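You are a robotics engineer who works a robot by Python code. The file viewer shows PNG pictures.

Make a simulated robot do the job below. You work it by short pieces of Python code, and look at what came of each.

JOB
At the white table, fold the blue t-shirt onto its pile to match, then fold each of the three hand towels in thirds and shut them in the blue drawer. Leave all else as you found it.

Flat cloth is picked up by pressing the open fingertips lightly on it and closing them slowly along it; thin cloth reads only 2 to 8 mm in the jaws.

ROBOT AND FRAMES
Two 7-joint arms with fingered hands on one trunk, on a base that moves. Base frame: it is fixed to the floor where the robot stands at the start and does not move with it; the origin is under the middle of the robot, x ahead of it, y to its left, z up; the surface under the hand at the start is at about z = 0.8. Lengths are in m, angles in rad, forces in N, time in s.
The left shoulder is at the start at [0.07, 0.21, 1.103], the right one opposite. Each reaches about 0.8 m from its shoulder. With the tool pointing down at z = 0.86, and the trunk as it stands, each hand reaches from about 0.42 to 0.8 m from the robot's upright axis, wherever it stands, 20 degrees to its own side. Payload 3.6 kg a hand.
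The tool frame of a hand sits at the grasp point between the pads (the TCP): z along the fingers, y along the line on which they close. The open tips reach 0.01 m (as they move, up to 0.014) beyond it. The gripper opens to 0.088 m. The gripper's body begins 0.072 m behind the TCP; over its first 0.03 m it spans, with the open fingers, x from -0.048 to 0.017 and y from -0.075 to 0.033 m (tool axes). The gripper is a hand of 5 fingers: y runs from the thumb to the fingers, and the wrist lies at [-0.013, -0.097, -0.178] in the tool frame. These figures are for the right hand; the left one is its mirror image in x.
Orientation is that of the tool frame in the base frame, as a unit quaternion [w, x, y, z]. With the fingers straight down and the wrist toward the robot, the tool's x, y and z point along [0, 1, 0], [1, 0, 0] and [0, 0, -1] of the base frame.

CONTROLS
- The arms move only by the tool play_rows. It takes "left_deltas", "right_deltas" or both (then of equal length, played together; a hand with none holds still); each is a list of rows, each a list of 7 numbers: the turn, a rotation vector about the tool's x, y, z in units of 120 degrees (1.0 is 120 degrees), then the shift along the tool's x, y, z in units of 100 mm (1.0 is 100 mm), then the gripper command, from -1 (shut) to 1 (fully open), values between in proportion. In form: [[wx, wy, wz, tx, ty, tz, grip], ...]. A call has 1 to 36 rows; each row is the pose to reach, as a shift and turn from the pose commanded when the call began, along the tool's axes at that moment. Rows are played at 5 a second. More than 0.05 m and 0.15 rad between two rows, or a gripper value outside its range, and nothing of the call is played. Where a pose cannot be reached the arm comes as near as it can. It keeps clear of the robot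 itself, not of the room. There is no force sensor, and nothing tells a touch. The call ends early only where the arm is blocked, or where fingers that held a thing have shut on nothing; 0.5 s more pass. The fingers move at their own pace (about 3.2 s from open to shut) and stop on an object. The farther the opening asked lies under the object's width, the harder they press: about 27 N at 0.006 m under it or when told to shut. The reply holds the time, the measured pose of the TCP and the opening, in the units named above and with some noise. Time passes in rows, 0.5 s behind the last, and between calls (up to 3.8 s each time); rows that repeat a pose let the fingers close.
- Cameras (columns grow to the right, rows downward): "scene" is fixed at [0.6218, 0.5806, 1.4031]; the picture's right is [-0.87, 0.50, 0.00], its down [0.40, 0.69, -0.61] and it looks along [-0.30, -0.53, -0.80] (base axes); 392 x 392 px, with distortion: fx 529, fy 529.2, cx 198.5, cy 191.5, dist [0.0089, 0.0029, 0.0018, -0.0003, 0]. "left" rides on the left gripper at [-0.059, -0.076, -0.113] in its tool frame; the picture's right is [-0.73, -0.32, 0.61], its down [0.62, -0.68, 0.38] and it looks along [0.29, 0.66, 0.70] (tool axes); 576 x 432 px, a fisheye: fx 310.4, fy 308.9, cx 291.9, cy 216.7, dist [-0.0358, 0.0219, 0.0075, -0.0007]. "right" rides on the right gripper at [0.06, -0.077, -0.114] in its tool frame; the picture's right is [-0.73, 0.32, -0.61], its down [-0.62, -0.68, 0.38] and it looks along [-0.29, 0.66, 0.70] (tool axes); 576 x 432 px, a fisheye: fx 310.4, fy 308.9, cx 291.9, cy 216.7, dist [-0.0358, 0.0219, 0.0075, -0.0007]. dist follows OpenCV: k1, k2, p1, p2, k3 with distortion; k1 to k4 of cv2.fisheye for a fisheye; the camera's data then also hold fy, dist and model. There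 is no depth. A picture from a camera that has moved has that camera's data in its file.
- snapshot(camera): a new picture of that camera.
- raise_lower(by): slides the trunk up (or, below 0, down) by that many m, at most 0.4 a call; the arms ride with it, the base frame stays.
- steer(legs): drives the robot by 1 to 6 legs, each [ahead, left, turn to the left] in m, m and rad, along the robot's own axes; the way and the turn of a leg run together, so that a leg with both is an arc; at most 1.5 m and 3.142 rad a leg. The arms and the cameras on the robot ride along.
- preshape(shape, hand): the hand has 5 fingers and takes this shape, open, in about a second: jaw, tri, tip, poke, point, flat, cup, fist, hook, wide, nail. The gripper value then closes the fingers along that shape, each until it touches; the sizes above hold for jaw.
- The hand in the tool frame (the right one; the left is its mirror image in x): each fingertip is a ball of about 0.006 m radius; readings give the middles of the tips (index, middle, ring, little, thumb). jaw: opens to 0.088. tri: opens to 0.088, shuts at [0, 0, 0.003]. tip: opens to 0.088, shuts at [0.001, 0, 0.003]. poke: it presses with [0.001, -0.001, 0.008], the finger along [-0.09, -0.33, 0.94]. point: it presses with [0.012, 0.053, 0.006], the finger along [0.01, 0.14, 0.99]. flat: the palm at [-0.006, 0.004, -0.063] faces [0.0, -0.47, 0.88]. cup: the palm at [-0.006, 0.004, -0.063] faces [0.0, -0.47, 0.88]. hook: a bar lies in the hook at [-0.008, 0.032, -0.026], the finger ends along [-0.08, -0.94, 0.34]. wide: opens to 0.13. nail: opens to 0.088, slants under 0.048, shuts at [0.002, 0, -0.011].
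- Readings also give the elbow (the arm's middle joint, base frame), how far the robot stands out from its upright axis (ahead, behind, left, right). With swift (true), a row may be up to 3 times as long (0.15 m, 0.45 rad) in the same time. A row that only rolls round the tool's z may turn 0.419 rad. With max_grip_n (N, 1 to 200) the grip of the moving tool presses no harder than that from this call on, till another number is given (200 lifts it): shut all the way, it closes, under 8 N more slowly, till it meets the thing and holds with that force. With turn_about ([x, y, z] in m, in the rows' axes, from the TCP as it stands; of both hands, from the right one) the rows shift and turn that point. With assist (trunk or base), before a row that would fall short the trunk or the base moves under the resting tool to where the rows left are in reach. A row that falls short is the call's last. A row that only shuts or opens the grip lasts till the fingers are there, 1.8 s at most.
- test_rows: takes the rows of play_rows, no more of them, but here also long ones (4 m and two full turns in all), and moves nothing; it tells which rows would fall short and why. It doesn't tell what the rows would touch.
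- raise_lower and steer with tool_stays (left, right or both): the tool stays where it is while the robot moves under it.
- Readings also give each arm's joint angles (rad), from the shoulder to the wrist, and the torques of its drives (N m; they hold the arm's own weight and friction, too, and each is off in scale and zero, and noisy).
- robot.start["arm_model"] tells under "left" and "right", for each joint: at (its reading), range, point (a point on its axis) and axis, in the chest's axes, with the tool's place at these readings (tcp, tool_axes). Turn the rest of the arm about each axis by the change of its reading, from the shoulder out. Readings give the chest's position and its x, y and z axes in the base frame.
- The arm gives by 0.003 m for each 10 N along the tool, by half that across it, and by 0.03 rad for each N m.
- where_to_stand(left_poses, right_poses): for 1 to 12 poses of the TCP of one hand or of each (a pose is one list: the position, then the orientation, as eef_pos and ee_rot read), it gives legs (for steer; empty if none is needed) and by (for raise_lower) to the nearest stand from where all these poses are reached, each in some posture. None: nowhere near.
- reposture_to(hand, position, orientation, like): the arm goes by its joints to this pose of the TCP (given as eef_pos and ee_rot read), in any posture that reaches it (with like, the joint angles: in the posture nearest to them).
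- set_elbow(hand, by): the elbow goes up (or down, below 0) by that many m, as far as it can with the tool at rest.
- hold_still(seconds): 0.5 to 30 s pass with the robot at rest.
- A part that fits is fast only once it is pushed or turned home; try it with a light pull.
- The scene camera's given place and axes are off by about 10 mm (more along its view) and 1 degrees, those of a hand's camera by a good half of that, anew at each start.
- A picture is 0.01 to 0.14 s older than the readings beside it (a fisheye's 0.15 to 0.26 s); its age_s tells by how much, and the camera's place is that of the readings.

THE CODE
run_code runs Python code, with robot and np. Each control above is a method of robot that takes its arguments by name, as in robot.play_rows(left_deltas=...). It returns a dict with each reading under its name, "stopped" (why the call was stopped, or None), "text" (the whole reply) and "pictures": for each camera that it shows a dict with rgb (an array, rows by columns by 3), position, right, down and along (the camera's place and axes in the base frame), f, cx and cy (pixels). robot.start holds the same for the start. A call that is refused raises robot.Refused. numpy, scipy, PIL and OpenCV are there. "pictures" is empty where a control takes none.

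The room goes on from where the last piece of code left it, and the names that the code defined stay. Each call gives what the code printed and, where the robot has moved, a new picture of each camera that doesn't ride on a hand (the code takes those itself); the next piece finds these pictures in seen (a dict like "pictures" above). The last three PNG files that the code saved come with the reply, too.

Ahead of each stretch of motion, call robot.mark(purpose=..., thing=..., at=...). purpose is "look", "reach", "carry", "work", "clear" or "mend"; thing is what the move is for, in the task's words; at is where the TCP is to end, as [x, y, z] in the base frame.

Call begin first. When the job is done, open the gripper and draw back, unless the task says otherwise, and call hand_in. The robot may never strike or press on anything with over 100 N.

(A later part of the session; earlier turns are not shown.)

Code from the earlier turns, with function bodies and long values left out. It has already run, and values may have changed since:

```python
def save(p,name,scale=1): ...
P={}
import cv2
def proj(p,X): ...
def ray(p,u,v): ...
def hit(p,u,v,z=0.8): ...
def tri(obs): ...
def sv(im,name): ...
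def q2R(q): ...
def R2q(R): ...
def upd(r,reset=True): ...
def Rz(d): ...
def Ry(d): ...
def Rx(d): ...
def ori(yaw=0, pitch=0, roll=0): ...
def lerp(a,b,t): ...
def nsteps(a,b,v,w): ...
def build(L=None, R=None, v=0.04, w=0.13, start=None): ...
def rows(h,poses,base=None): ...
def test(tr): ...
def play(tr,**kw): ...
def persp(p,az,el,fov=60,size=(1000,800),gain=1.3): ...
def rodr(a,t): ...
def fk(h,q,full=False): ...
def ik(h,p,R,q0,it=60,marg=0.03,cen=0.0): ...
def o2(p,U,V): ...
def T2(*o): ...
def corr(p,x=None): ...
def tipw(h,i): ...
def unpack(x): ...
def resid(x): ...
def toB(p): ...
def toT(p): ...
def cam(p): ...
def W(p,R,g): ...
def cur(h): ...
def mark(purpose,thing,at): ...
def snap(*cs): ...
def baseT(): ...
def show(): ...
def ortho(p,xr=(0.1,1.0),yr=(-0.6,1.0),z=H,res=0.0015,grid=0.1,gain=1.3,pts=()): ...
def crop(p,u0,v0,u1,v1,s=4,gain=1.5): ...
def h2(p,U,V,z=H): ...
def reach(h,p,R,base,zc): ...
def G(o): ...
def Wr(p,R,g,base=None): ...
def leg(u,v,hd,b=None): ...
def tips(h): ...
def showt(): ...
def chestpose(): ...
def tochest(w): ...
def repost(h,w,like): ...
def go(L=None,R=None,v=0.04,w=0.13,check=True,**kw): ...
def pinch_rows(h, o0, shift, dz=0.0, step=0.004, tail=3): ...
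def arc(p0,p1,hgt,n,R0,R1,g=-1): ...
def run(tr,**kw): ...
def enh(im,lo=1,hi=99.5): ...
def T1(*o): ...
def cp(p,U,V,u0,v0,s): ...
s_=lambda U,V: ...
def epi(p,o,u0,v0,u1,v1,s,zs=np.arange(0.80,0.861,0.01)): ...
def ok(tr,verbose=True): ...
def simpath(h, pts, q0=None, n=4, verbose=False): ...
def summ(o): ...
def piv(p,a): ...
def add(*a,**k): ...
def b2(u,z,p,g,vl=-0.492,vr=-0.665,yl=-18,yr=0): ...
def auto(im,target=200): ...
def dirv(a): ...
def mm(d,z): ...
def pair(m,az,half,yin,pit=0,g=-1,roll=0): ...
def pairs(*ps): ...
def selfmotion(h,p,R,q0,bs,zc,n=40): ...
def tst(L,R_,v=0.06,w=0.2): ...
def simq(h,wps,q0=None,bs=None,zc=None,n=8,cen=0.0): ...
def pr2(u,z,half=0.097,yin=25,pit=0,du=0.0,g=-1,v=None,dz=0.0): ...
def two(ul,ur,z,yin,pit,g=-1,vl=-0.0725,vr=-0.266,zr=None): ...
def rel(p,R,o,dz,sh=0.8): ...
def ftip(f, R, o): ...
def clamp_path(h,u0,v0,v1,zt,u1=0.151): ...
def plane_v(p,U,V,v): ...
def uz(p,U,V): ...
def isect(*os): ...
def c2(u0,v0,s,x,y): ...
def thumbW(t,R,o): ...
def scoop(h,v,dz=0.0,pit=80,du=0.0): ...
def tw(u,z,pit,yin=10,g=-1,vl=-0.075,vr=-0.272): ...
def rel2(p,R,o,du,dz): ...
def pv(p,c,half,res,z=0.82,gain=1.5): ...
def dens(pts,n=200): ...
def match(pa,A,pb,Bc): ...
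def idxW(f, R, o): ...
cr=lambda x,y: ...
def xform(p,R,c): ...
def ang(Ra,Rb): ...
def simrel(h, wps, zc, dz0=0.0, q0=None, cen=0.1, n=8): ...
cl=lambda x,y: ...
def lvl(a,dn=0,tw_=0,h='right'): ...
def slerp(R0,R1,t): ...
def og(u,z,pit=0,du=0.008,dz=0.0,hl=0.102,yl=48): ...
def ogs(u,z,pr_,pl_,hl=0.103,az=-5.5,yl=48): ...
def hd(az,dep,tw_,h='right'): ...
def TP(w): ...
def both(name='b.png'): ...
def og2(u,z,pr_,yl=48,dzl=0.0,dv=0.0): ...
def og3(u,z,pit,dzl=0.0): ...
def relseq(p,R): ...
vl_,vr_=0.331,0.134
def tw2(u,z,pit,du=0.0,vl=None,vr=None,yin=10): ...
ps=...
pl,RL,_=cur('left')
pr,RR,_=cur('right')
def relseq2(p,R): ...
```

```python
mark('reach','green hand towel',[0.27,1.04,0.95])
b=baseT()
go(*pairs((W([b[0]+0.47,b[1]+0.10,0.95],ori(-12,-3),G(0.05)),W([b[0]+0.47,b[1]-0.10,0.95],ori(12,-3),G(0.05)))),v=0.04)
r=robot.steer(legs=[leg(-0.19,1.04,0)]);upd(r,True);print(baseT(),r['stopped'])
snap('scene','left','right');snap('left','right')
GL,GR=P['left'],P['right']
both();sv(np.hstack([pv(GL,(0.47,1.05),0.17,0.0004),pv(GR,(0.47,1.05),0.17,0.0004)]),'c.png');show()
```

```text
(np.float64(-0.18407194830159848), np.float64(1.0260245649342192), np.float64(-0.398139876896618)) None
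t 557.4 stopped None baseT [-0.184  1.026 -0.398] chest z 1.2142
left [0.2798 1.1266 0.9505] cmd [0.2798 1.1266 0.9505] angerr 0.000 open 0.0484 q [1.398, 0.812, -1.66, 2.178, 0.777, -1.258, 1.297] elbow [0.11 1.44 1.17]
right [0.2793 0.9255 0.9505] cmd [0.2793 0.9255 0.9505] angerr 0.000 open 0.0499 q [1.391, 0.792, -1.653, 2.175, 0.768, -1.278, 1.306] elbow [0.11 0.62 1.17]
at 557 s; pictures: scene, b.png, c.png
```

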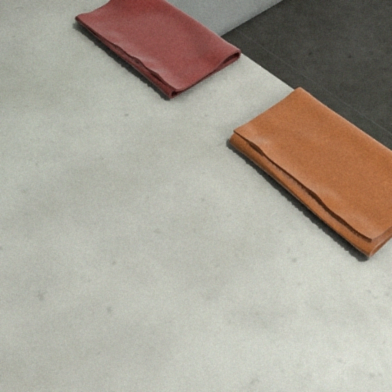

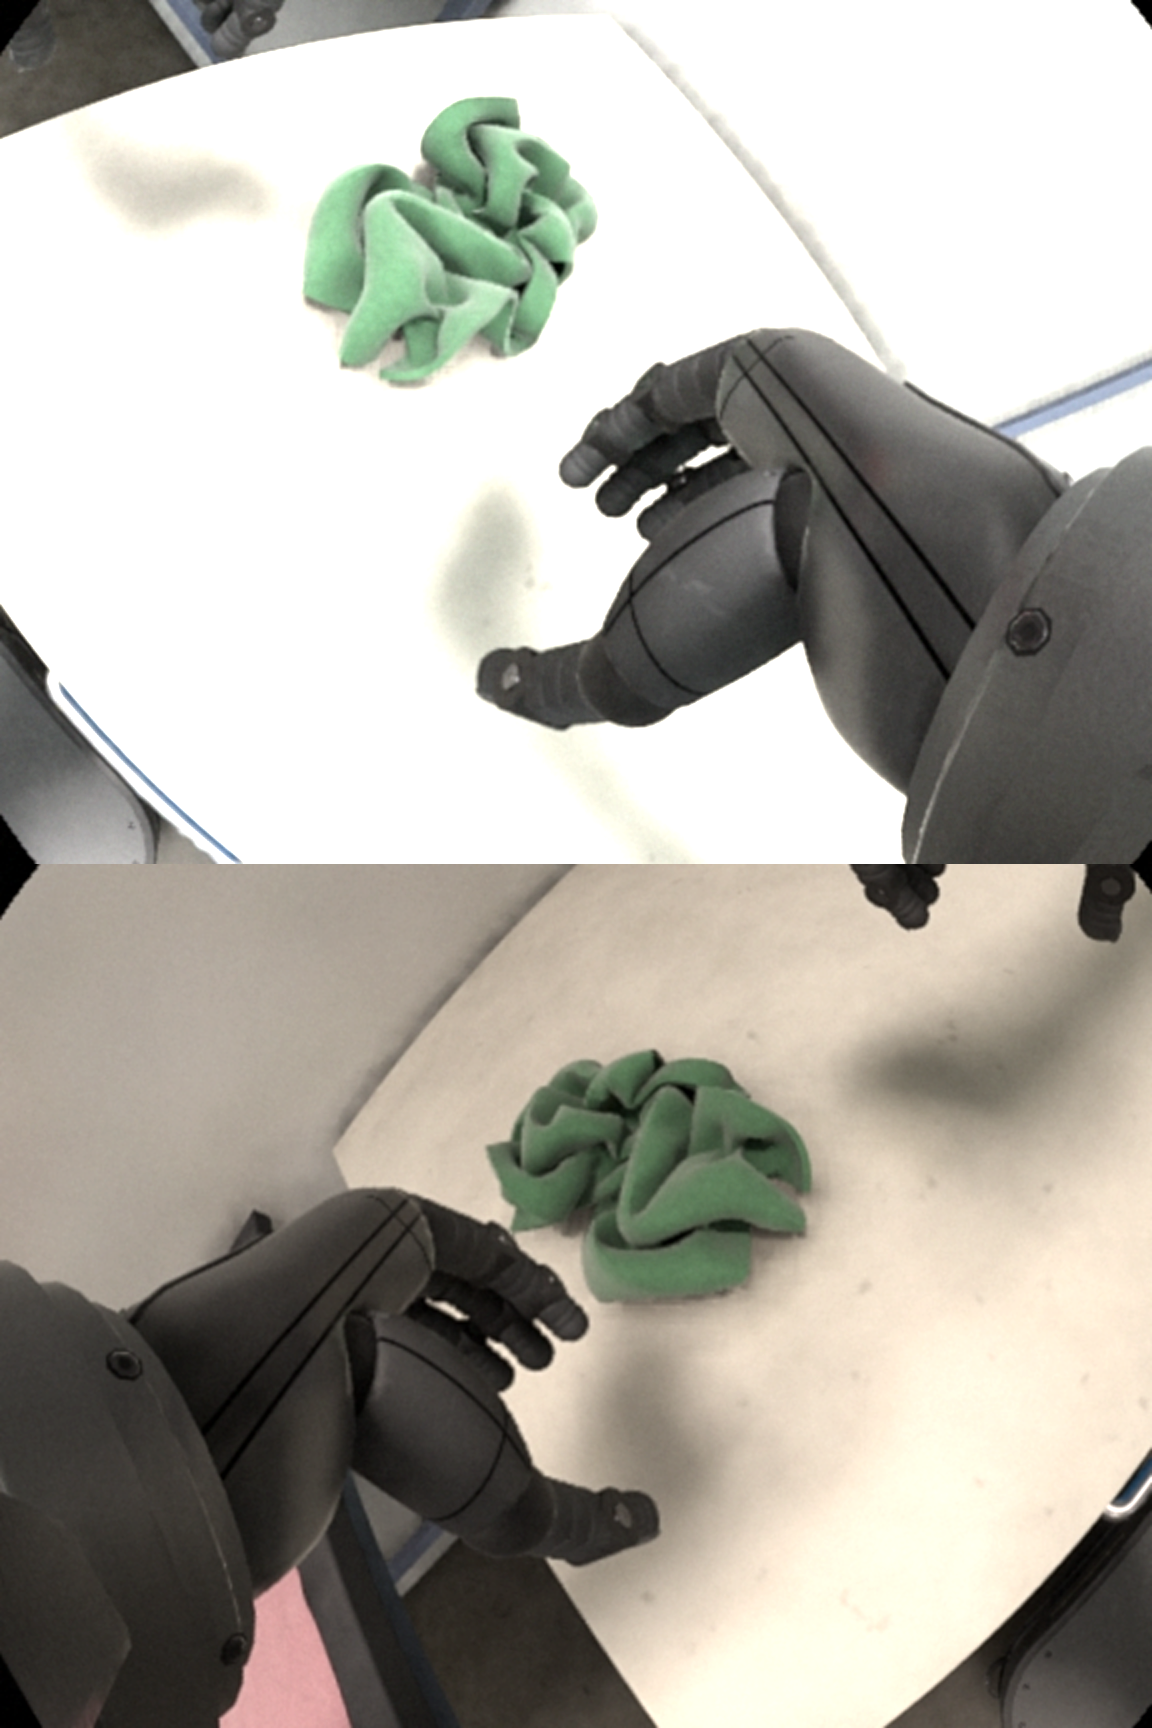

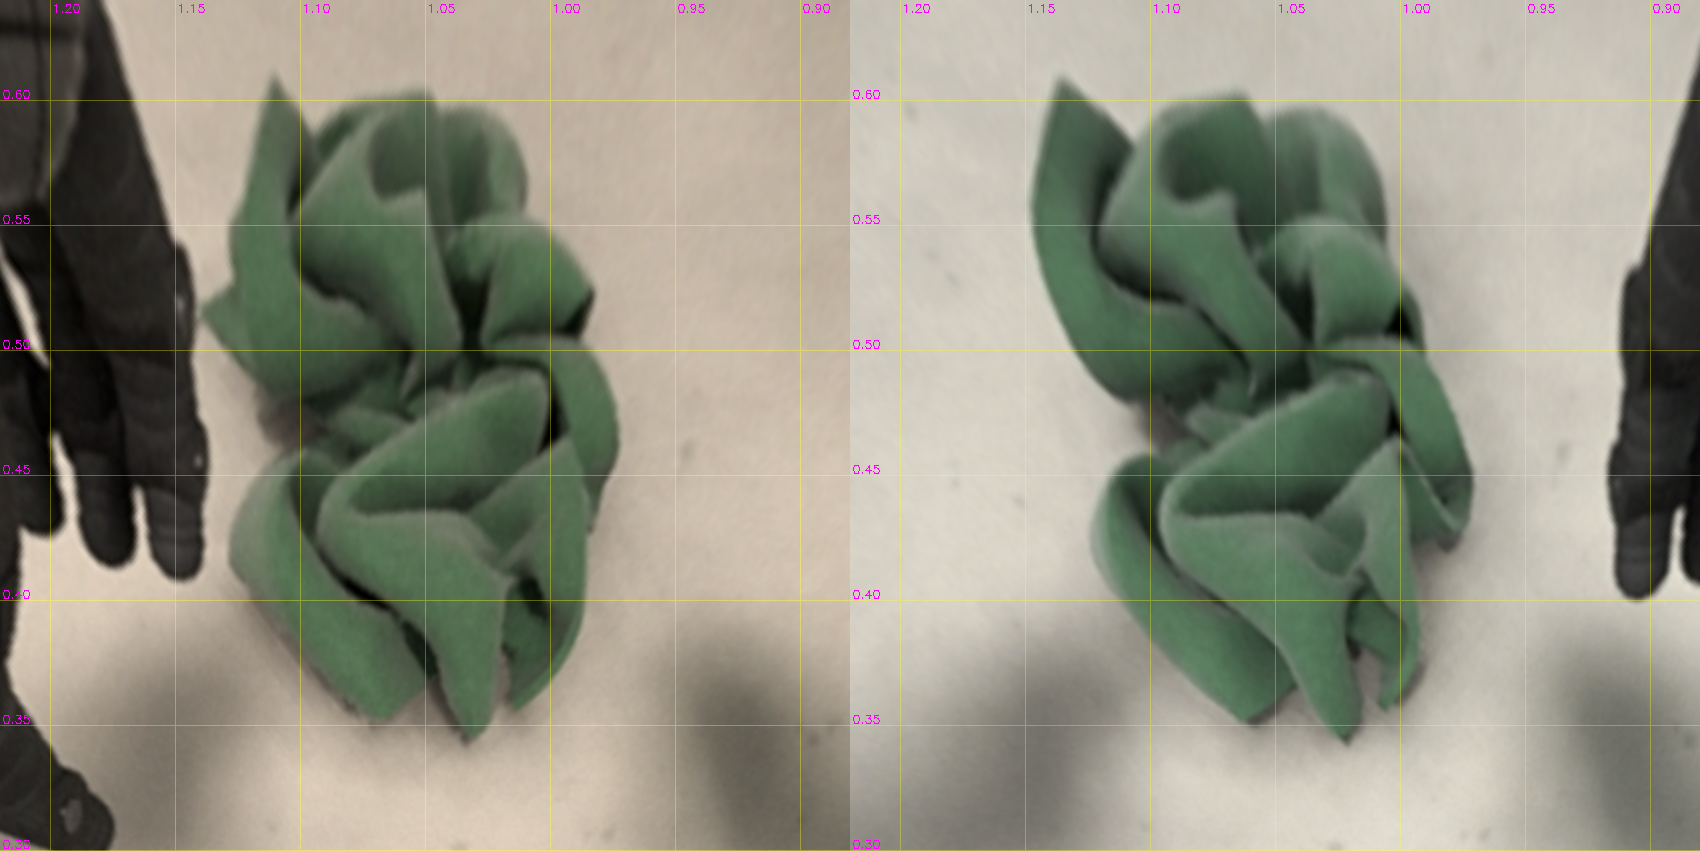

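```python
def avg(c,n=6):
    ims=[snap(c)[0]['rgb'].astype(float) for i in range(n)]
    p=dict(P[c]);p['rgb']=np.mean(ims,0).round().astype(np.uint8);return p
GL,GR=avg('left'),avg('right')
def zc(p,u0,v0,u1,v1,s):
    im=cv2.resize(p['rgb'][v0:v1,u0:u1],None,fx=s,fy=s,interpolation=cv2.INTER_LANCZOS4).astype(float)
    g=(im.max(2)-im.min(2))>0.28*im.max(2);hi=np.percentile(im.max(2)[g],99.5)
    return np.clip(255*(im/hi*0.95)**0.9,0,255).astype(np.uint8)
sv(zc(GR,140,35,310,205,8),'a.png');sv(zc(GL,235,80,415,230,8),'b.png')
```

```text
at 557 s; pictures: a.png, b.png
```

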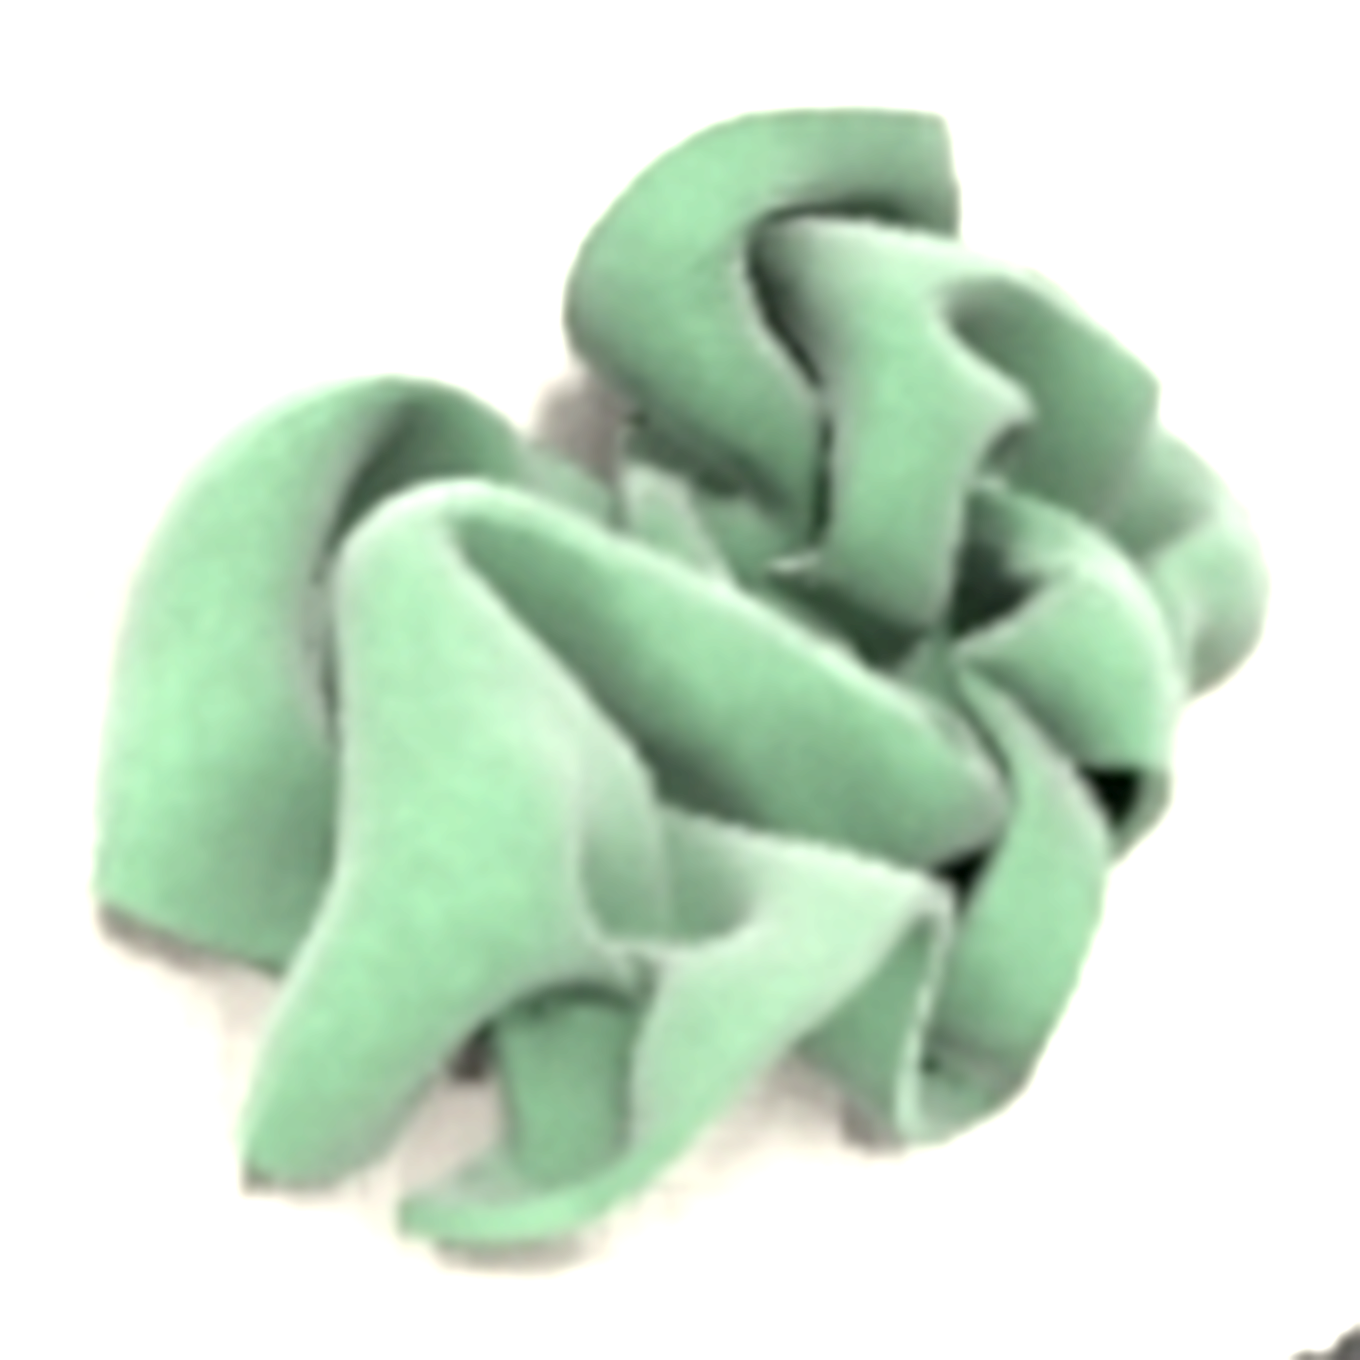

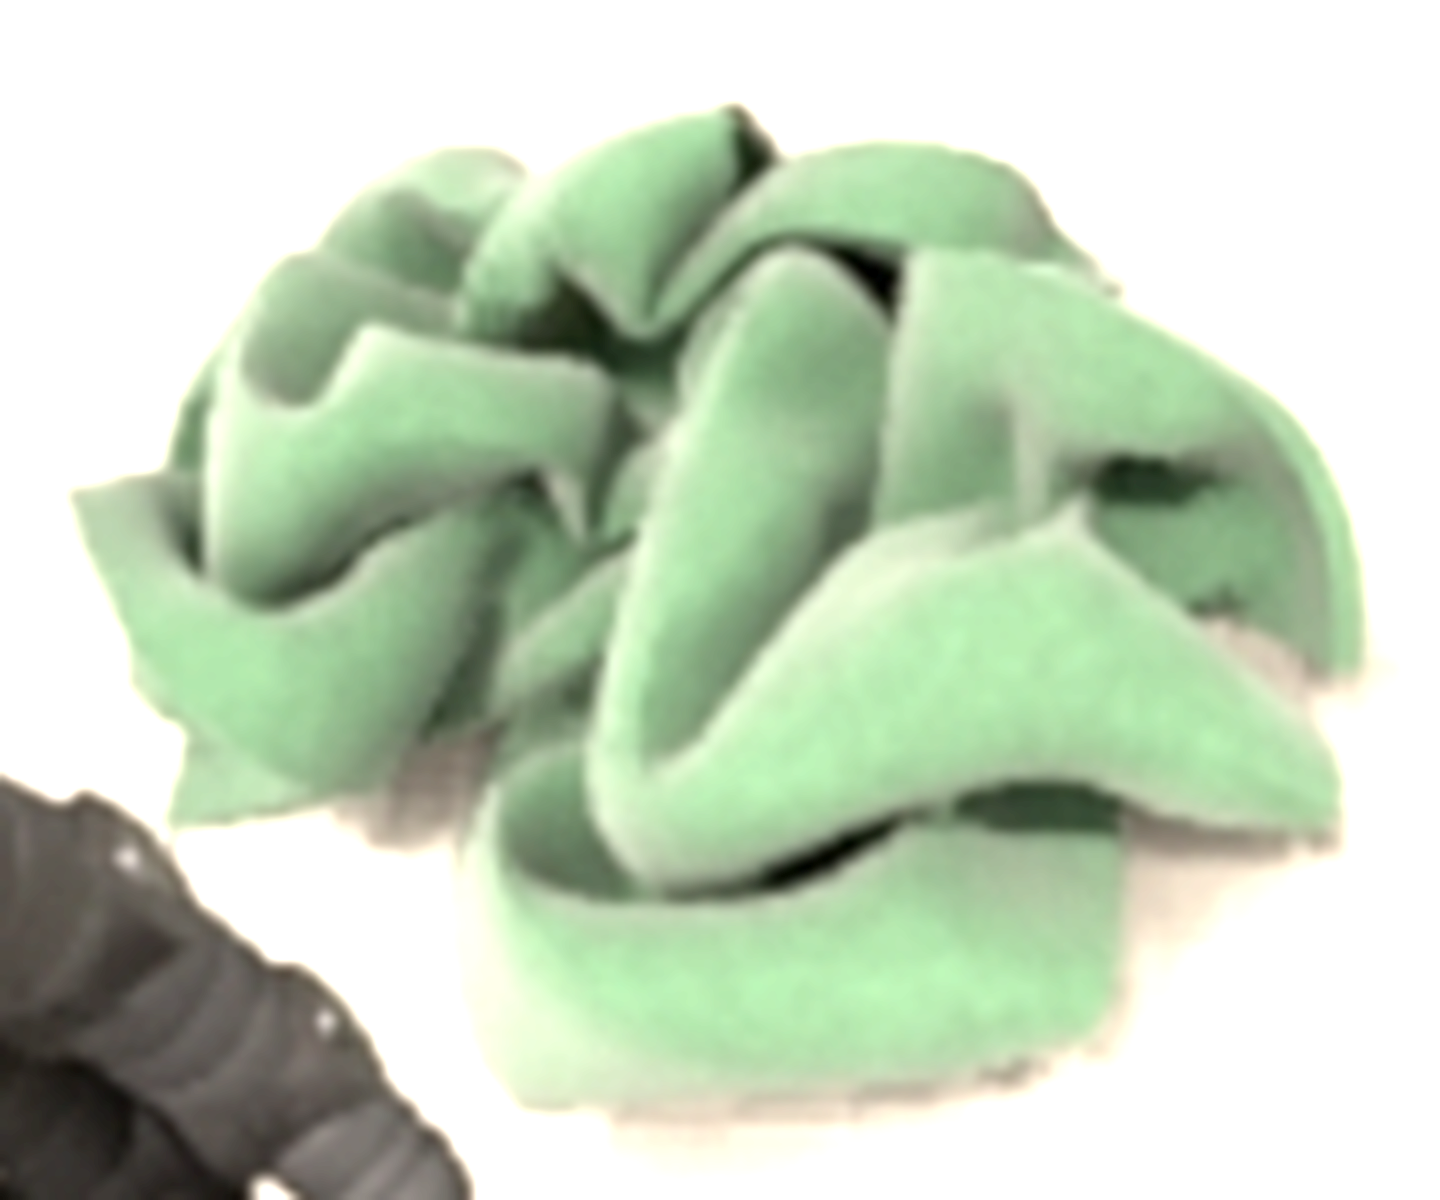

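```python
Xr=T2((GR,*c2(140,35,8,402,1215)),(GL,*c2(235,80,8,1345,672)))
Xm=T2((GR,*c2(140,35,8,248,1180)),(GL,*c2(235,80,8,1336,830)))
Xl=T2((GR,*c2(140,35,8,100,905)),(GL,*c2(235,80,8,1108,1020)))
Xa=T2((GR,*c2(140,35,8,628,950)),(GL,*c2(235,80,8,1078,505)))
mark('reach','green hand towel',[0.33,0.99,0.85])
seq=[W([0.29,0.95,0.90],ori(15,15),G(0.05)),W([0.315,0.975,0.86],ori(15,33),G(0.045))]
print(simq('right',seq,zc=1.214,cen=0.05))
go(None,seq,v=0.03)
snap('right');GR2=avg('right');GL2=avg('left',3)
sv(cv2.resize(GR2['rgb'],None,fx=2,fy=2,interpolation=cv2.INTER_CUBIC),'a.png')
```

```text
[0.3689 1.0105 0.8024] [0.0002 0.0002]
[0.359  1.0275 0.7947] [0.0004 0.0004]
[0.3603 1.0669 0.806 ] [0.0004 0.0004]
[0.4006 1.0174 0.8306] [0.0012 0.0012]
[(array([ 1.16,  0.76, -1.72,  2.16,  0.15, -1.17,  1.48]), np.float64(0.0)), (array([ 0.74,  0.67, -1.51,  1.95, -0.47, -1.04,  1.56]), np.float64(0.0))]
at 560 s; pictures: scene, a.png
```

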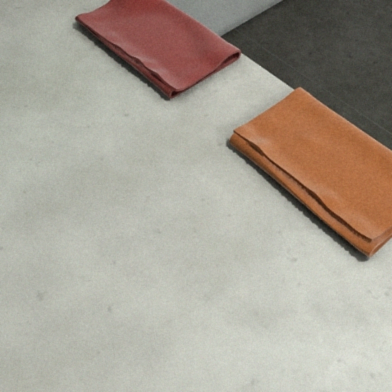

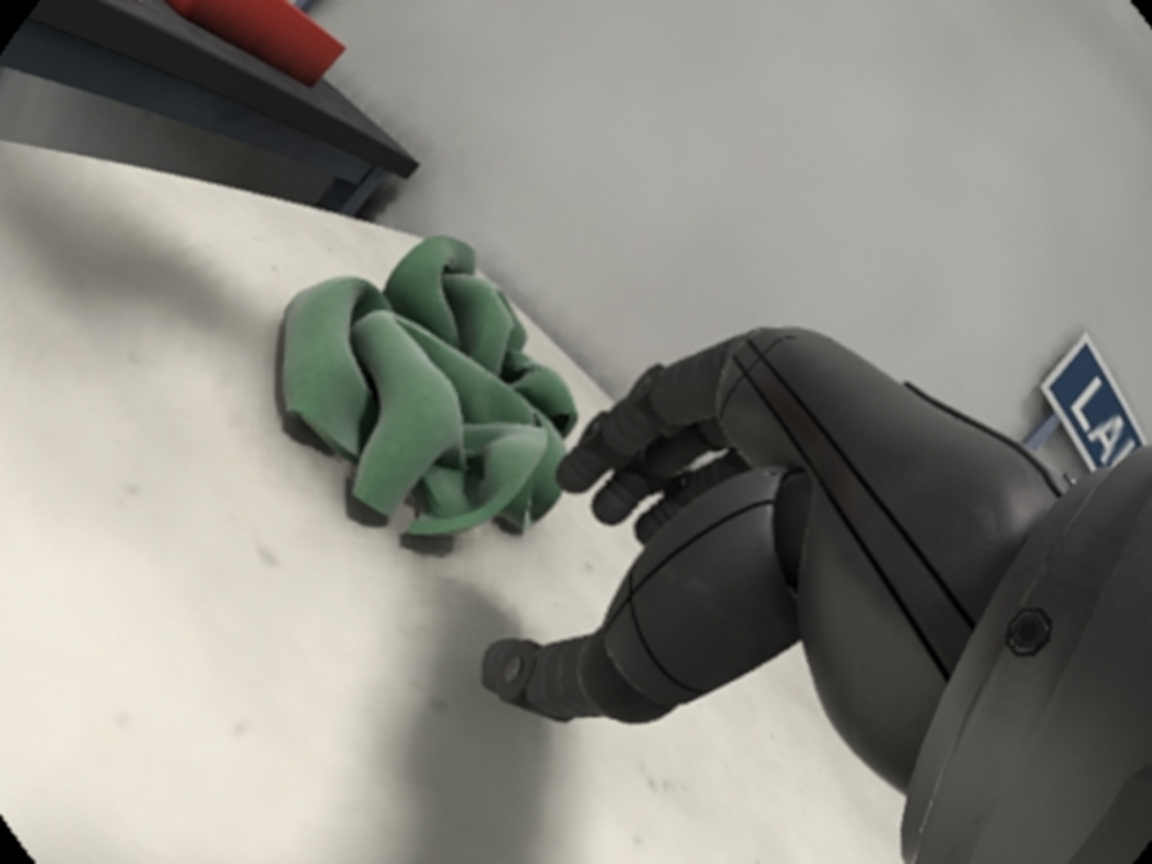

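```python
sv(np.clip(cv2.resize(GR2['rgb'][130:290,130:300],None,fx=9,fy=9,interpolation=cv2.INTER_LANCZOS4).astype(float)*1.5,0,255).astype(np.uint8),'a.png')
```

```text
at 560 s; pictures: a.png
```

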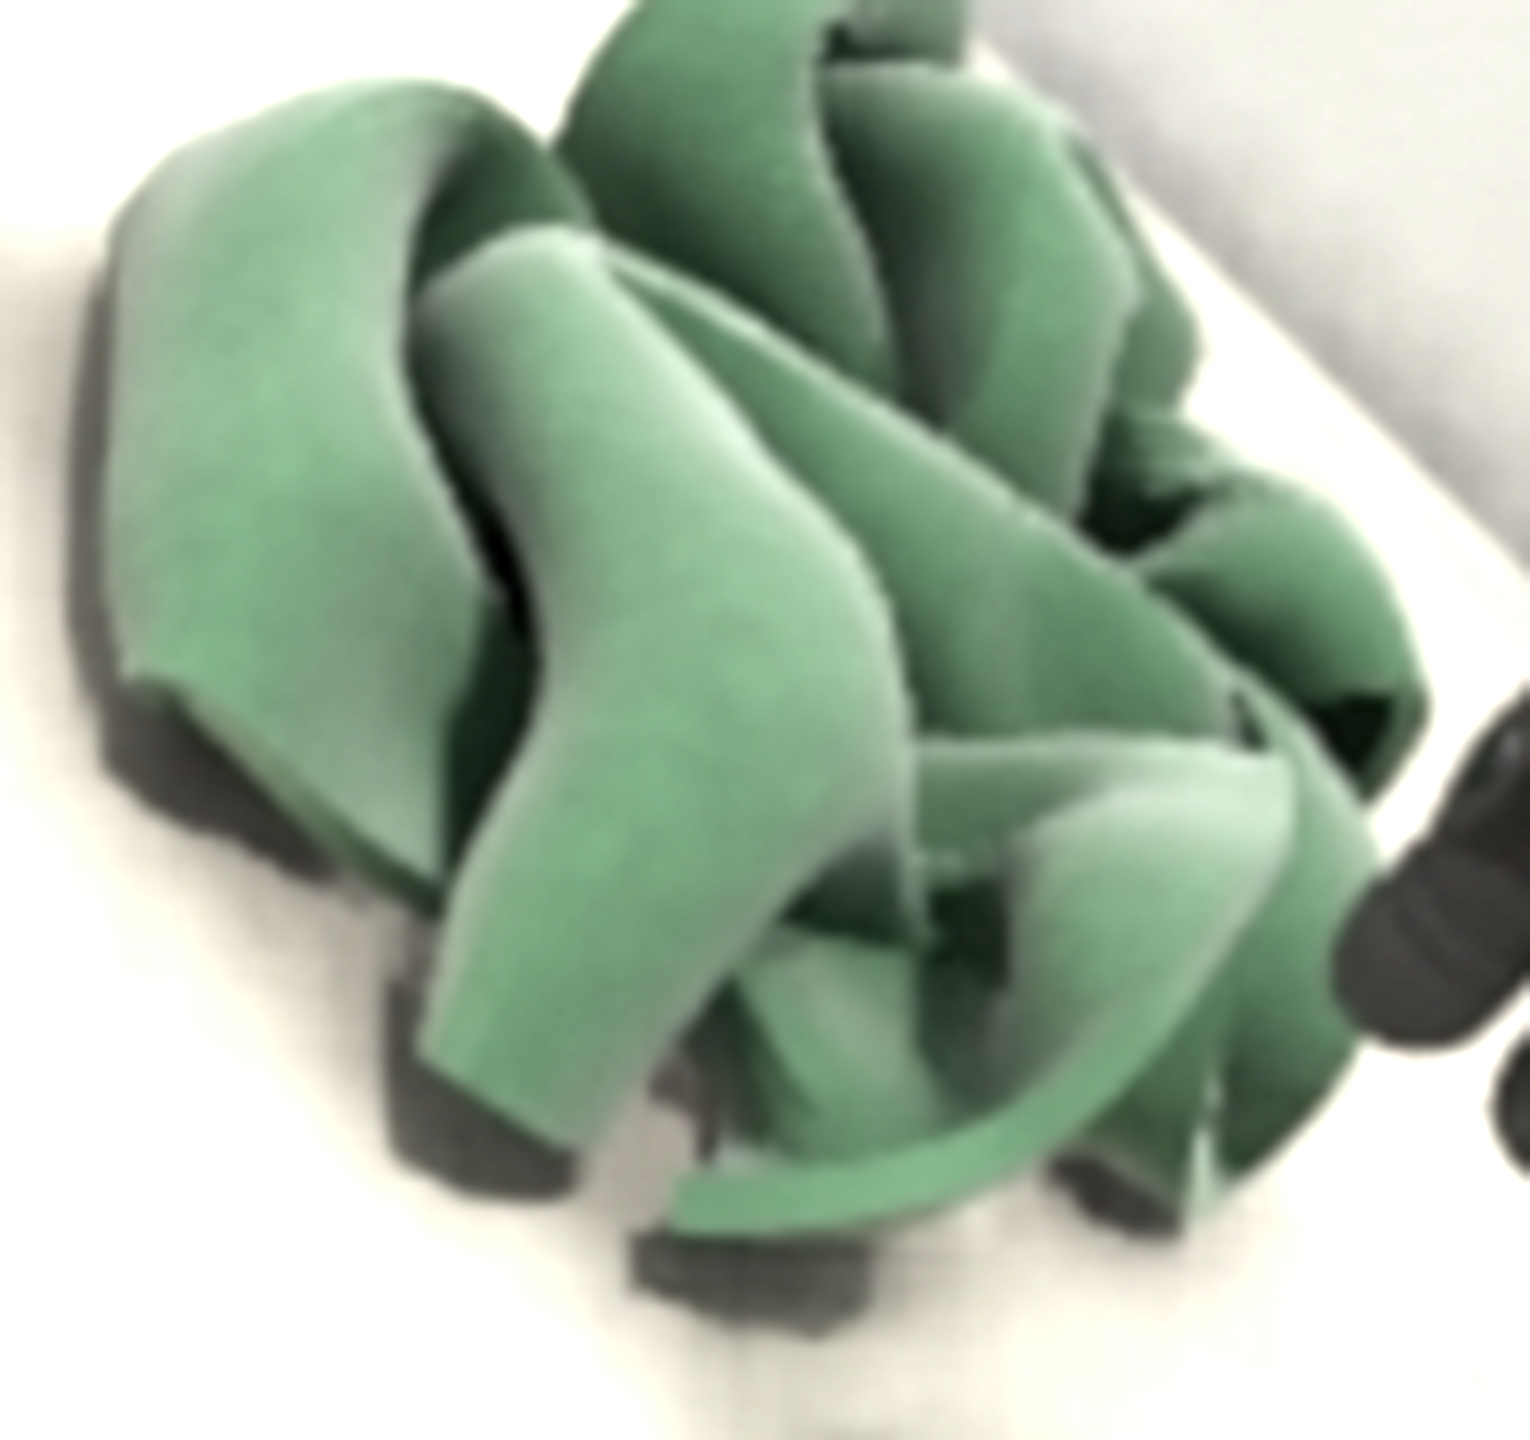

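```python
def g2(x,y): return c2(130,130,9,x,y)
def g1(x,y): return c2(140,35,8,x,y)
def gl(x,y): return c2(235,80,8,x,y)
Xc=T2((GR2,*g2(675,1205)),(GR,*g1(402,1215)),(GL,*gl(1345,672)))
Xc=T2((GR2,*g2(675,1205)),(GR,*g1(402,1215)))
Xc=T2((GR2,*g2(675,1205)),(GL,*gl(1345,672)))
print('band')
E_=match(GR2,[g2(*q) for q in[(750,1205),(850,1195),(950,1160),(1050,1105),(1130,1020),(1220,900),(1285,780)]],GL,[gl(*q) for q in[(1345,672),(1345,600),(1325,500),(1285,420),(1230,380),(1130,320),(1030,268),(915,255)]])
print('mid');T2((GR2,*g2(422,1055)),(GR,*g1(248,1175)),(GL,*gl(1336,825)));T2((GR2,*g2(570,1148)),(GL,*gl(1332,765)))
print('arch');T2((GR2,*g2(920,935)),(GR,*g1(635,985)),(GL,*gl(1078,505)))
print('left lobe');T2((GR2,*g2(130,678)),(GR,*g1(100,905)),(GL,*gl(1108,1020)));T2((GR2,*g2(438,875)),(GL,*gl(1118,832)))
print('shadow',h2(GR2,*g2(635,1290),0.8),h2(GR2,*g2(830,1335),0.8))
sv(np.hstack([pv(GR2,(0.39,1.02),0.07,0.0002,0.81),pv(GL,(0.39,1.02),0.07,0.0002,0.81)]),'a.png');sv(pv(GR,(0.39,1.02),0.07,0.0002,0.81),'b.png')
```

```text
[0.3664 1.0107 0.8068] [0.0006 0.001  0.0008]
[0.3652 1.0102 0.808 ] [0.0006 0.0006]
[0.3662 1.0113 0.8073] [0.0005 0.0005]
band
[0.368 1.007 0.811] 0.0001
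[0.372 1.002 0.816] 0.0
[0.373 0.998 0.824] 0.0
[0.377 0.996 0.832] 0.0
[0.38  0.996 0.84 ] 0.0
[0.394 0.997 0.848] 0.0
[0.418 1.    0.853] 0.0
mid
[0.3518 1.0286 0.8083] [0.0028 0.0035 0.0008]
[0.3598 1.0211 0.807 ] [0.002 0.002]
arch
[0.4072 1.0146 0.8213] [0.0008 0.0003 0.0005]
left lobe
[0.358  1.0675 0.8092] [0.0023 0.0018 0.0008]
[0.3797 1.0459 0.8049] [0.0008 0.0008]
shadow [0.3650189  1.00853503 0.8       ] [0.3819534  0.99478595 0.8       ]
at 560 s; pictures: a.png, b.png
```

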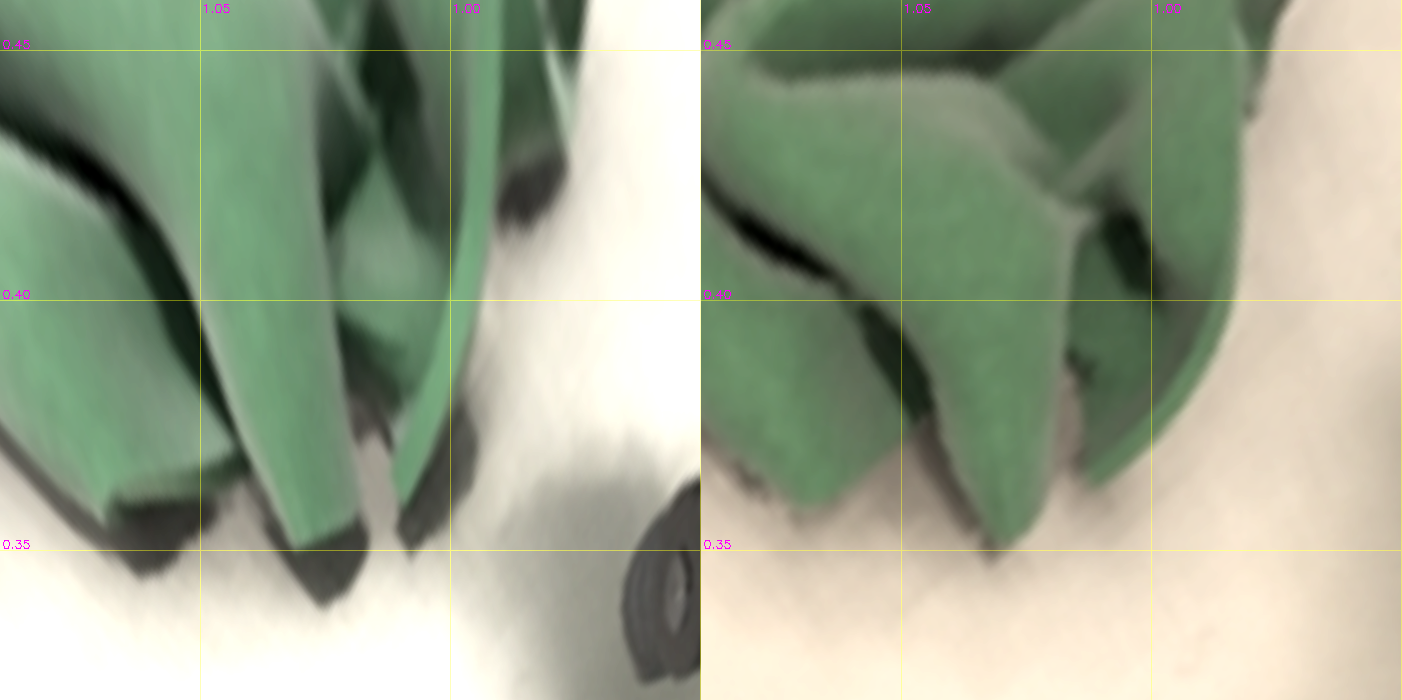

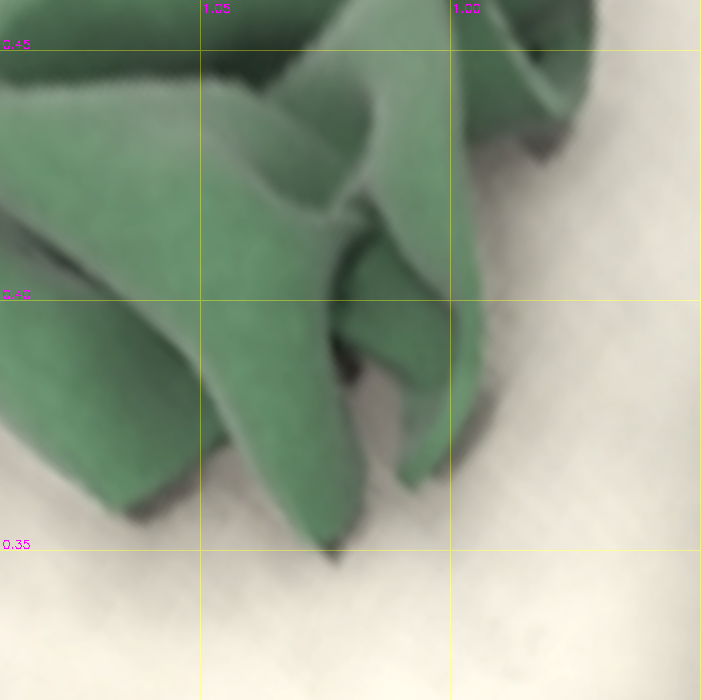

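```python
for az,dep,tw_ in[(22,45,80),(15,45,75),(25,40,85),(30,45,90)]:
    Rg=hd(az,dep,tw_);tp=np.array([0.386,1.0105,0.826])
    seq=[thumbW(tp-Rg[:,2]*0.06,hd(az,50,tw_*0.6),0.035),thumbW(tp-Rg[:,2]*0.035,Rg,0.032),thumbW(tp,Rg,0.032)]
    pT=toT(seq[-1][0])
    print(az,dep,tw_,'y',Rg[:,1].round(2),'ring',(pT+Rg@[-0.023,0.022,0]).round(3),'little',(pT+Rg@[-0.036,0.022,-0.012]).round(3),'cam',(pT+Rg@[0.06,-0.077,-0.114]).round(2))
    print(simq('right',seq,zc=1.214,cen=0.05)[-1]);print(tst(None,seq,0.03,0.14))
```

```text
22 45 80 y [ 0.48 -0.87  0.12] ring [0.392 0.962 0.818] little [0.377 0.953 0.817] cam [0.32 1.05 0.94]
(array([ 0.22, -0.14, -0.54,  1.44, -0.89, -1.09,  2.01]), np.float64(0.0))
(13, 'every row is in reach')
15 45 75 y [ 0.43 -0.89  0.18] ring [0.389 0.961 0.82 ] little [0.373 0.953 0.82 ] cam [0.32 1.06 0.94]
(array([ 0.22, -0.19, -0.53,  1.39, -1.02, -1.13,  2.06]), np.float64(0.0))
(12, 'every row is in reach')
25 40 85 y [ 0.47 -0.88  0.07] ring [0.392 0.963 0.813] little [0.377 0.954 0.811] cam [0.31 1.04 0.94]
(array([ 0.2 , -0.11, -0.54,  1.46, -0.88, -1.03,  2.11]), np.float64(0.0))
(13, 'every row is in reach')
30 45 90 y [ 0.5  -0.87  0.  ] ring [0.392 0.963 0.812] little [0.377 0.954 0.811] cam [0.32 1.04 0.95]
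(array([ 0.23, -0.11, -0.52,  1.48, -0.73, -1.09,  1.98]), np.float64(0.0))
(13, 'every row is in reach')
at 560 s; pictures: scene
```

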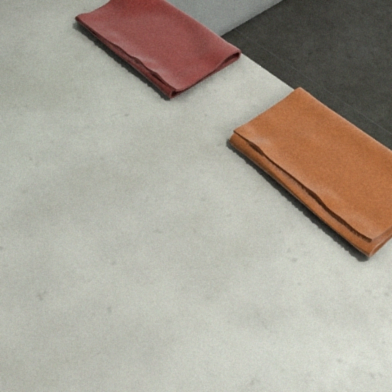

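```python
Rg=hd(18,45,80);tp=np.array([0.386,1.0105,0.826])
go(None,[thumbW(tp-Rg[:,2]*0.05+[0,-0.005,0],hd(18,50,50),0.035),thumbW(tp-Rg[:,2]*0.028,Rg,0.032)],v=0.02,w=0.14,check=False)
snap('right','left');GR3=avg('right',3);GL3=avg('left',3)
def dots(p,X,s=2,gain=1.5):
    im=np.clip(cv2.resize(p['rgb'],None,fx=s,fy=s,interpolation=cv2.INTER_CUBIC)*float(gain),0,255).astype(np.uint8)
    for x in X:
        u,v,ok=proj(p,np.array(x));cv2.circle(im,(int((u+.5)*s),int((v+.5)*s)),4,(255,0,0),1)
    return im
sv(np.vstack([dots(GR3,[tp,Xc],4,1.6)[700:1500,600:1700],dots(GL3,[tp,Xc],4,1.6)[300:1100,1000:2100]]),'a.png');print(tips('right').round(3))
```

```text
[[0.391 0.968 0.853]
 [0.381 0.963 0.845]
 [0.372 0.956 0.837]
 [0.358 0.947 0.836]
 [0.367 1.006 0.846]]
at 562 s; pictures: scene, a.png
```

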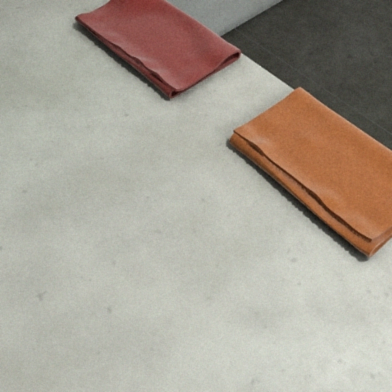

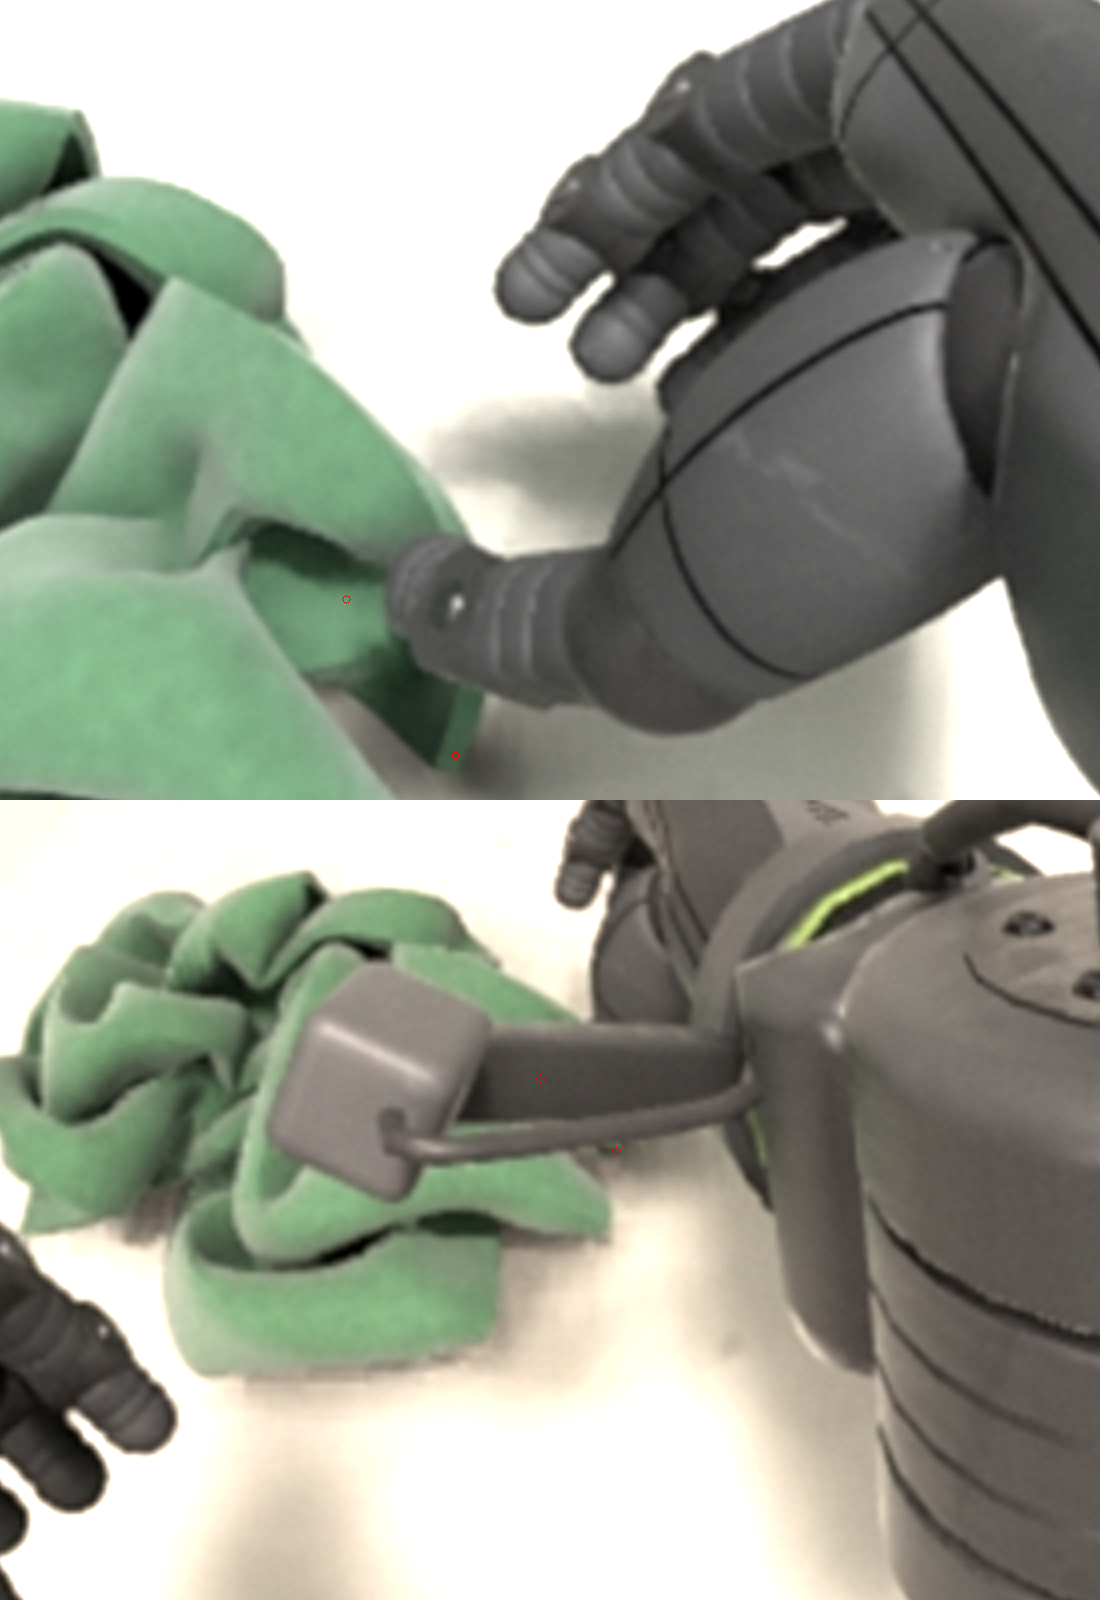

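```python
tp2=tp+[0.001,0.001,-0.001]
seq=[thumbW(tp2-Rg[:,2]*d+[0,0.002,0],Rg,0.032) for d in(0.02,0.012,0.005,0)]+[thumbW(tp2+[0,-0.001*min(i,4),0],Rg,o) for i,o in enumerate([0.027,0.022,0.017,0.012,0.007,0,0,0])]
seq+=[thumbW(tp2+[-0.004,-0.008,0.008],Rg,0),thumbW(tp2+[-0.008,-0.016,0.025],Rg,0),thumbW(tp2+[-0.012,-0.026,0.045],Rg,0)]
run({'right':seq},max_grip_n=15)
snap('right','left');snap('right','left');both();print(tips('right').round(3));show()
```

```text
[[0.387 0.98  0.876]
 [0.377 0.973 0.863]
 [0.363 0.973 0.856]
 [0.348 0.964 0.855]
 [0.376 0.988 0.869]]
t 565.7 stopped None baseT [-0.184  1.026 -0.398] chest z 1.2143
left [0.2799 1.1281 0.9503] cmd [0.2798 1.1266 0.9505] angerr 0.000 open 0.0484 q [1.398, 0.812, -1.662, 2.176, 0.778, -1.258, 1.295] elbow [0.11 1.44 1.17]
right [0.3766 0.9798 0.8723] cmd [0.3759 0.9786 0.873 ] angerr 0.002 open 0.0 q [0.264, -0.017, -0.681, 1.642, -0.785, -1.356, 2.03] elbow [-0.01  0.84  0.92]
at 566 s; pictures: scene, b.png
```

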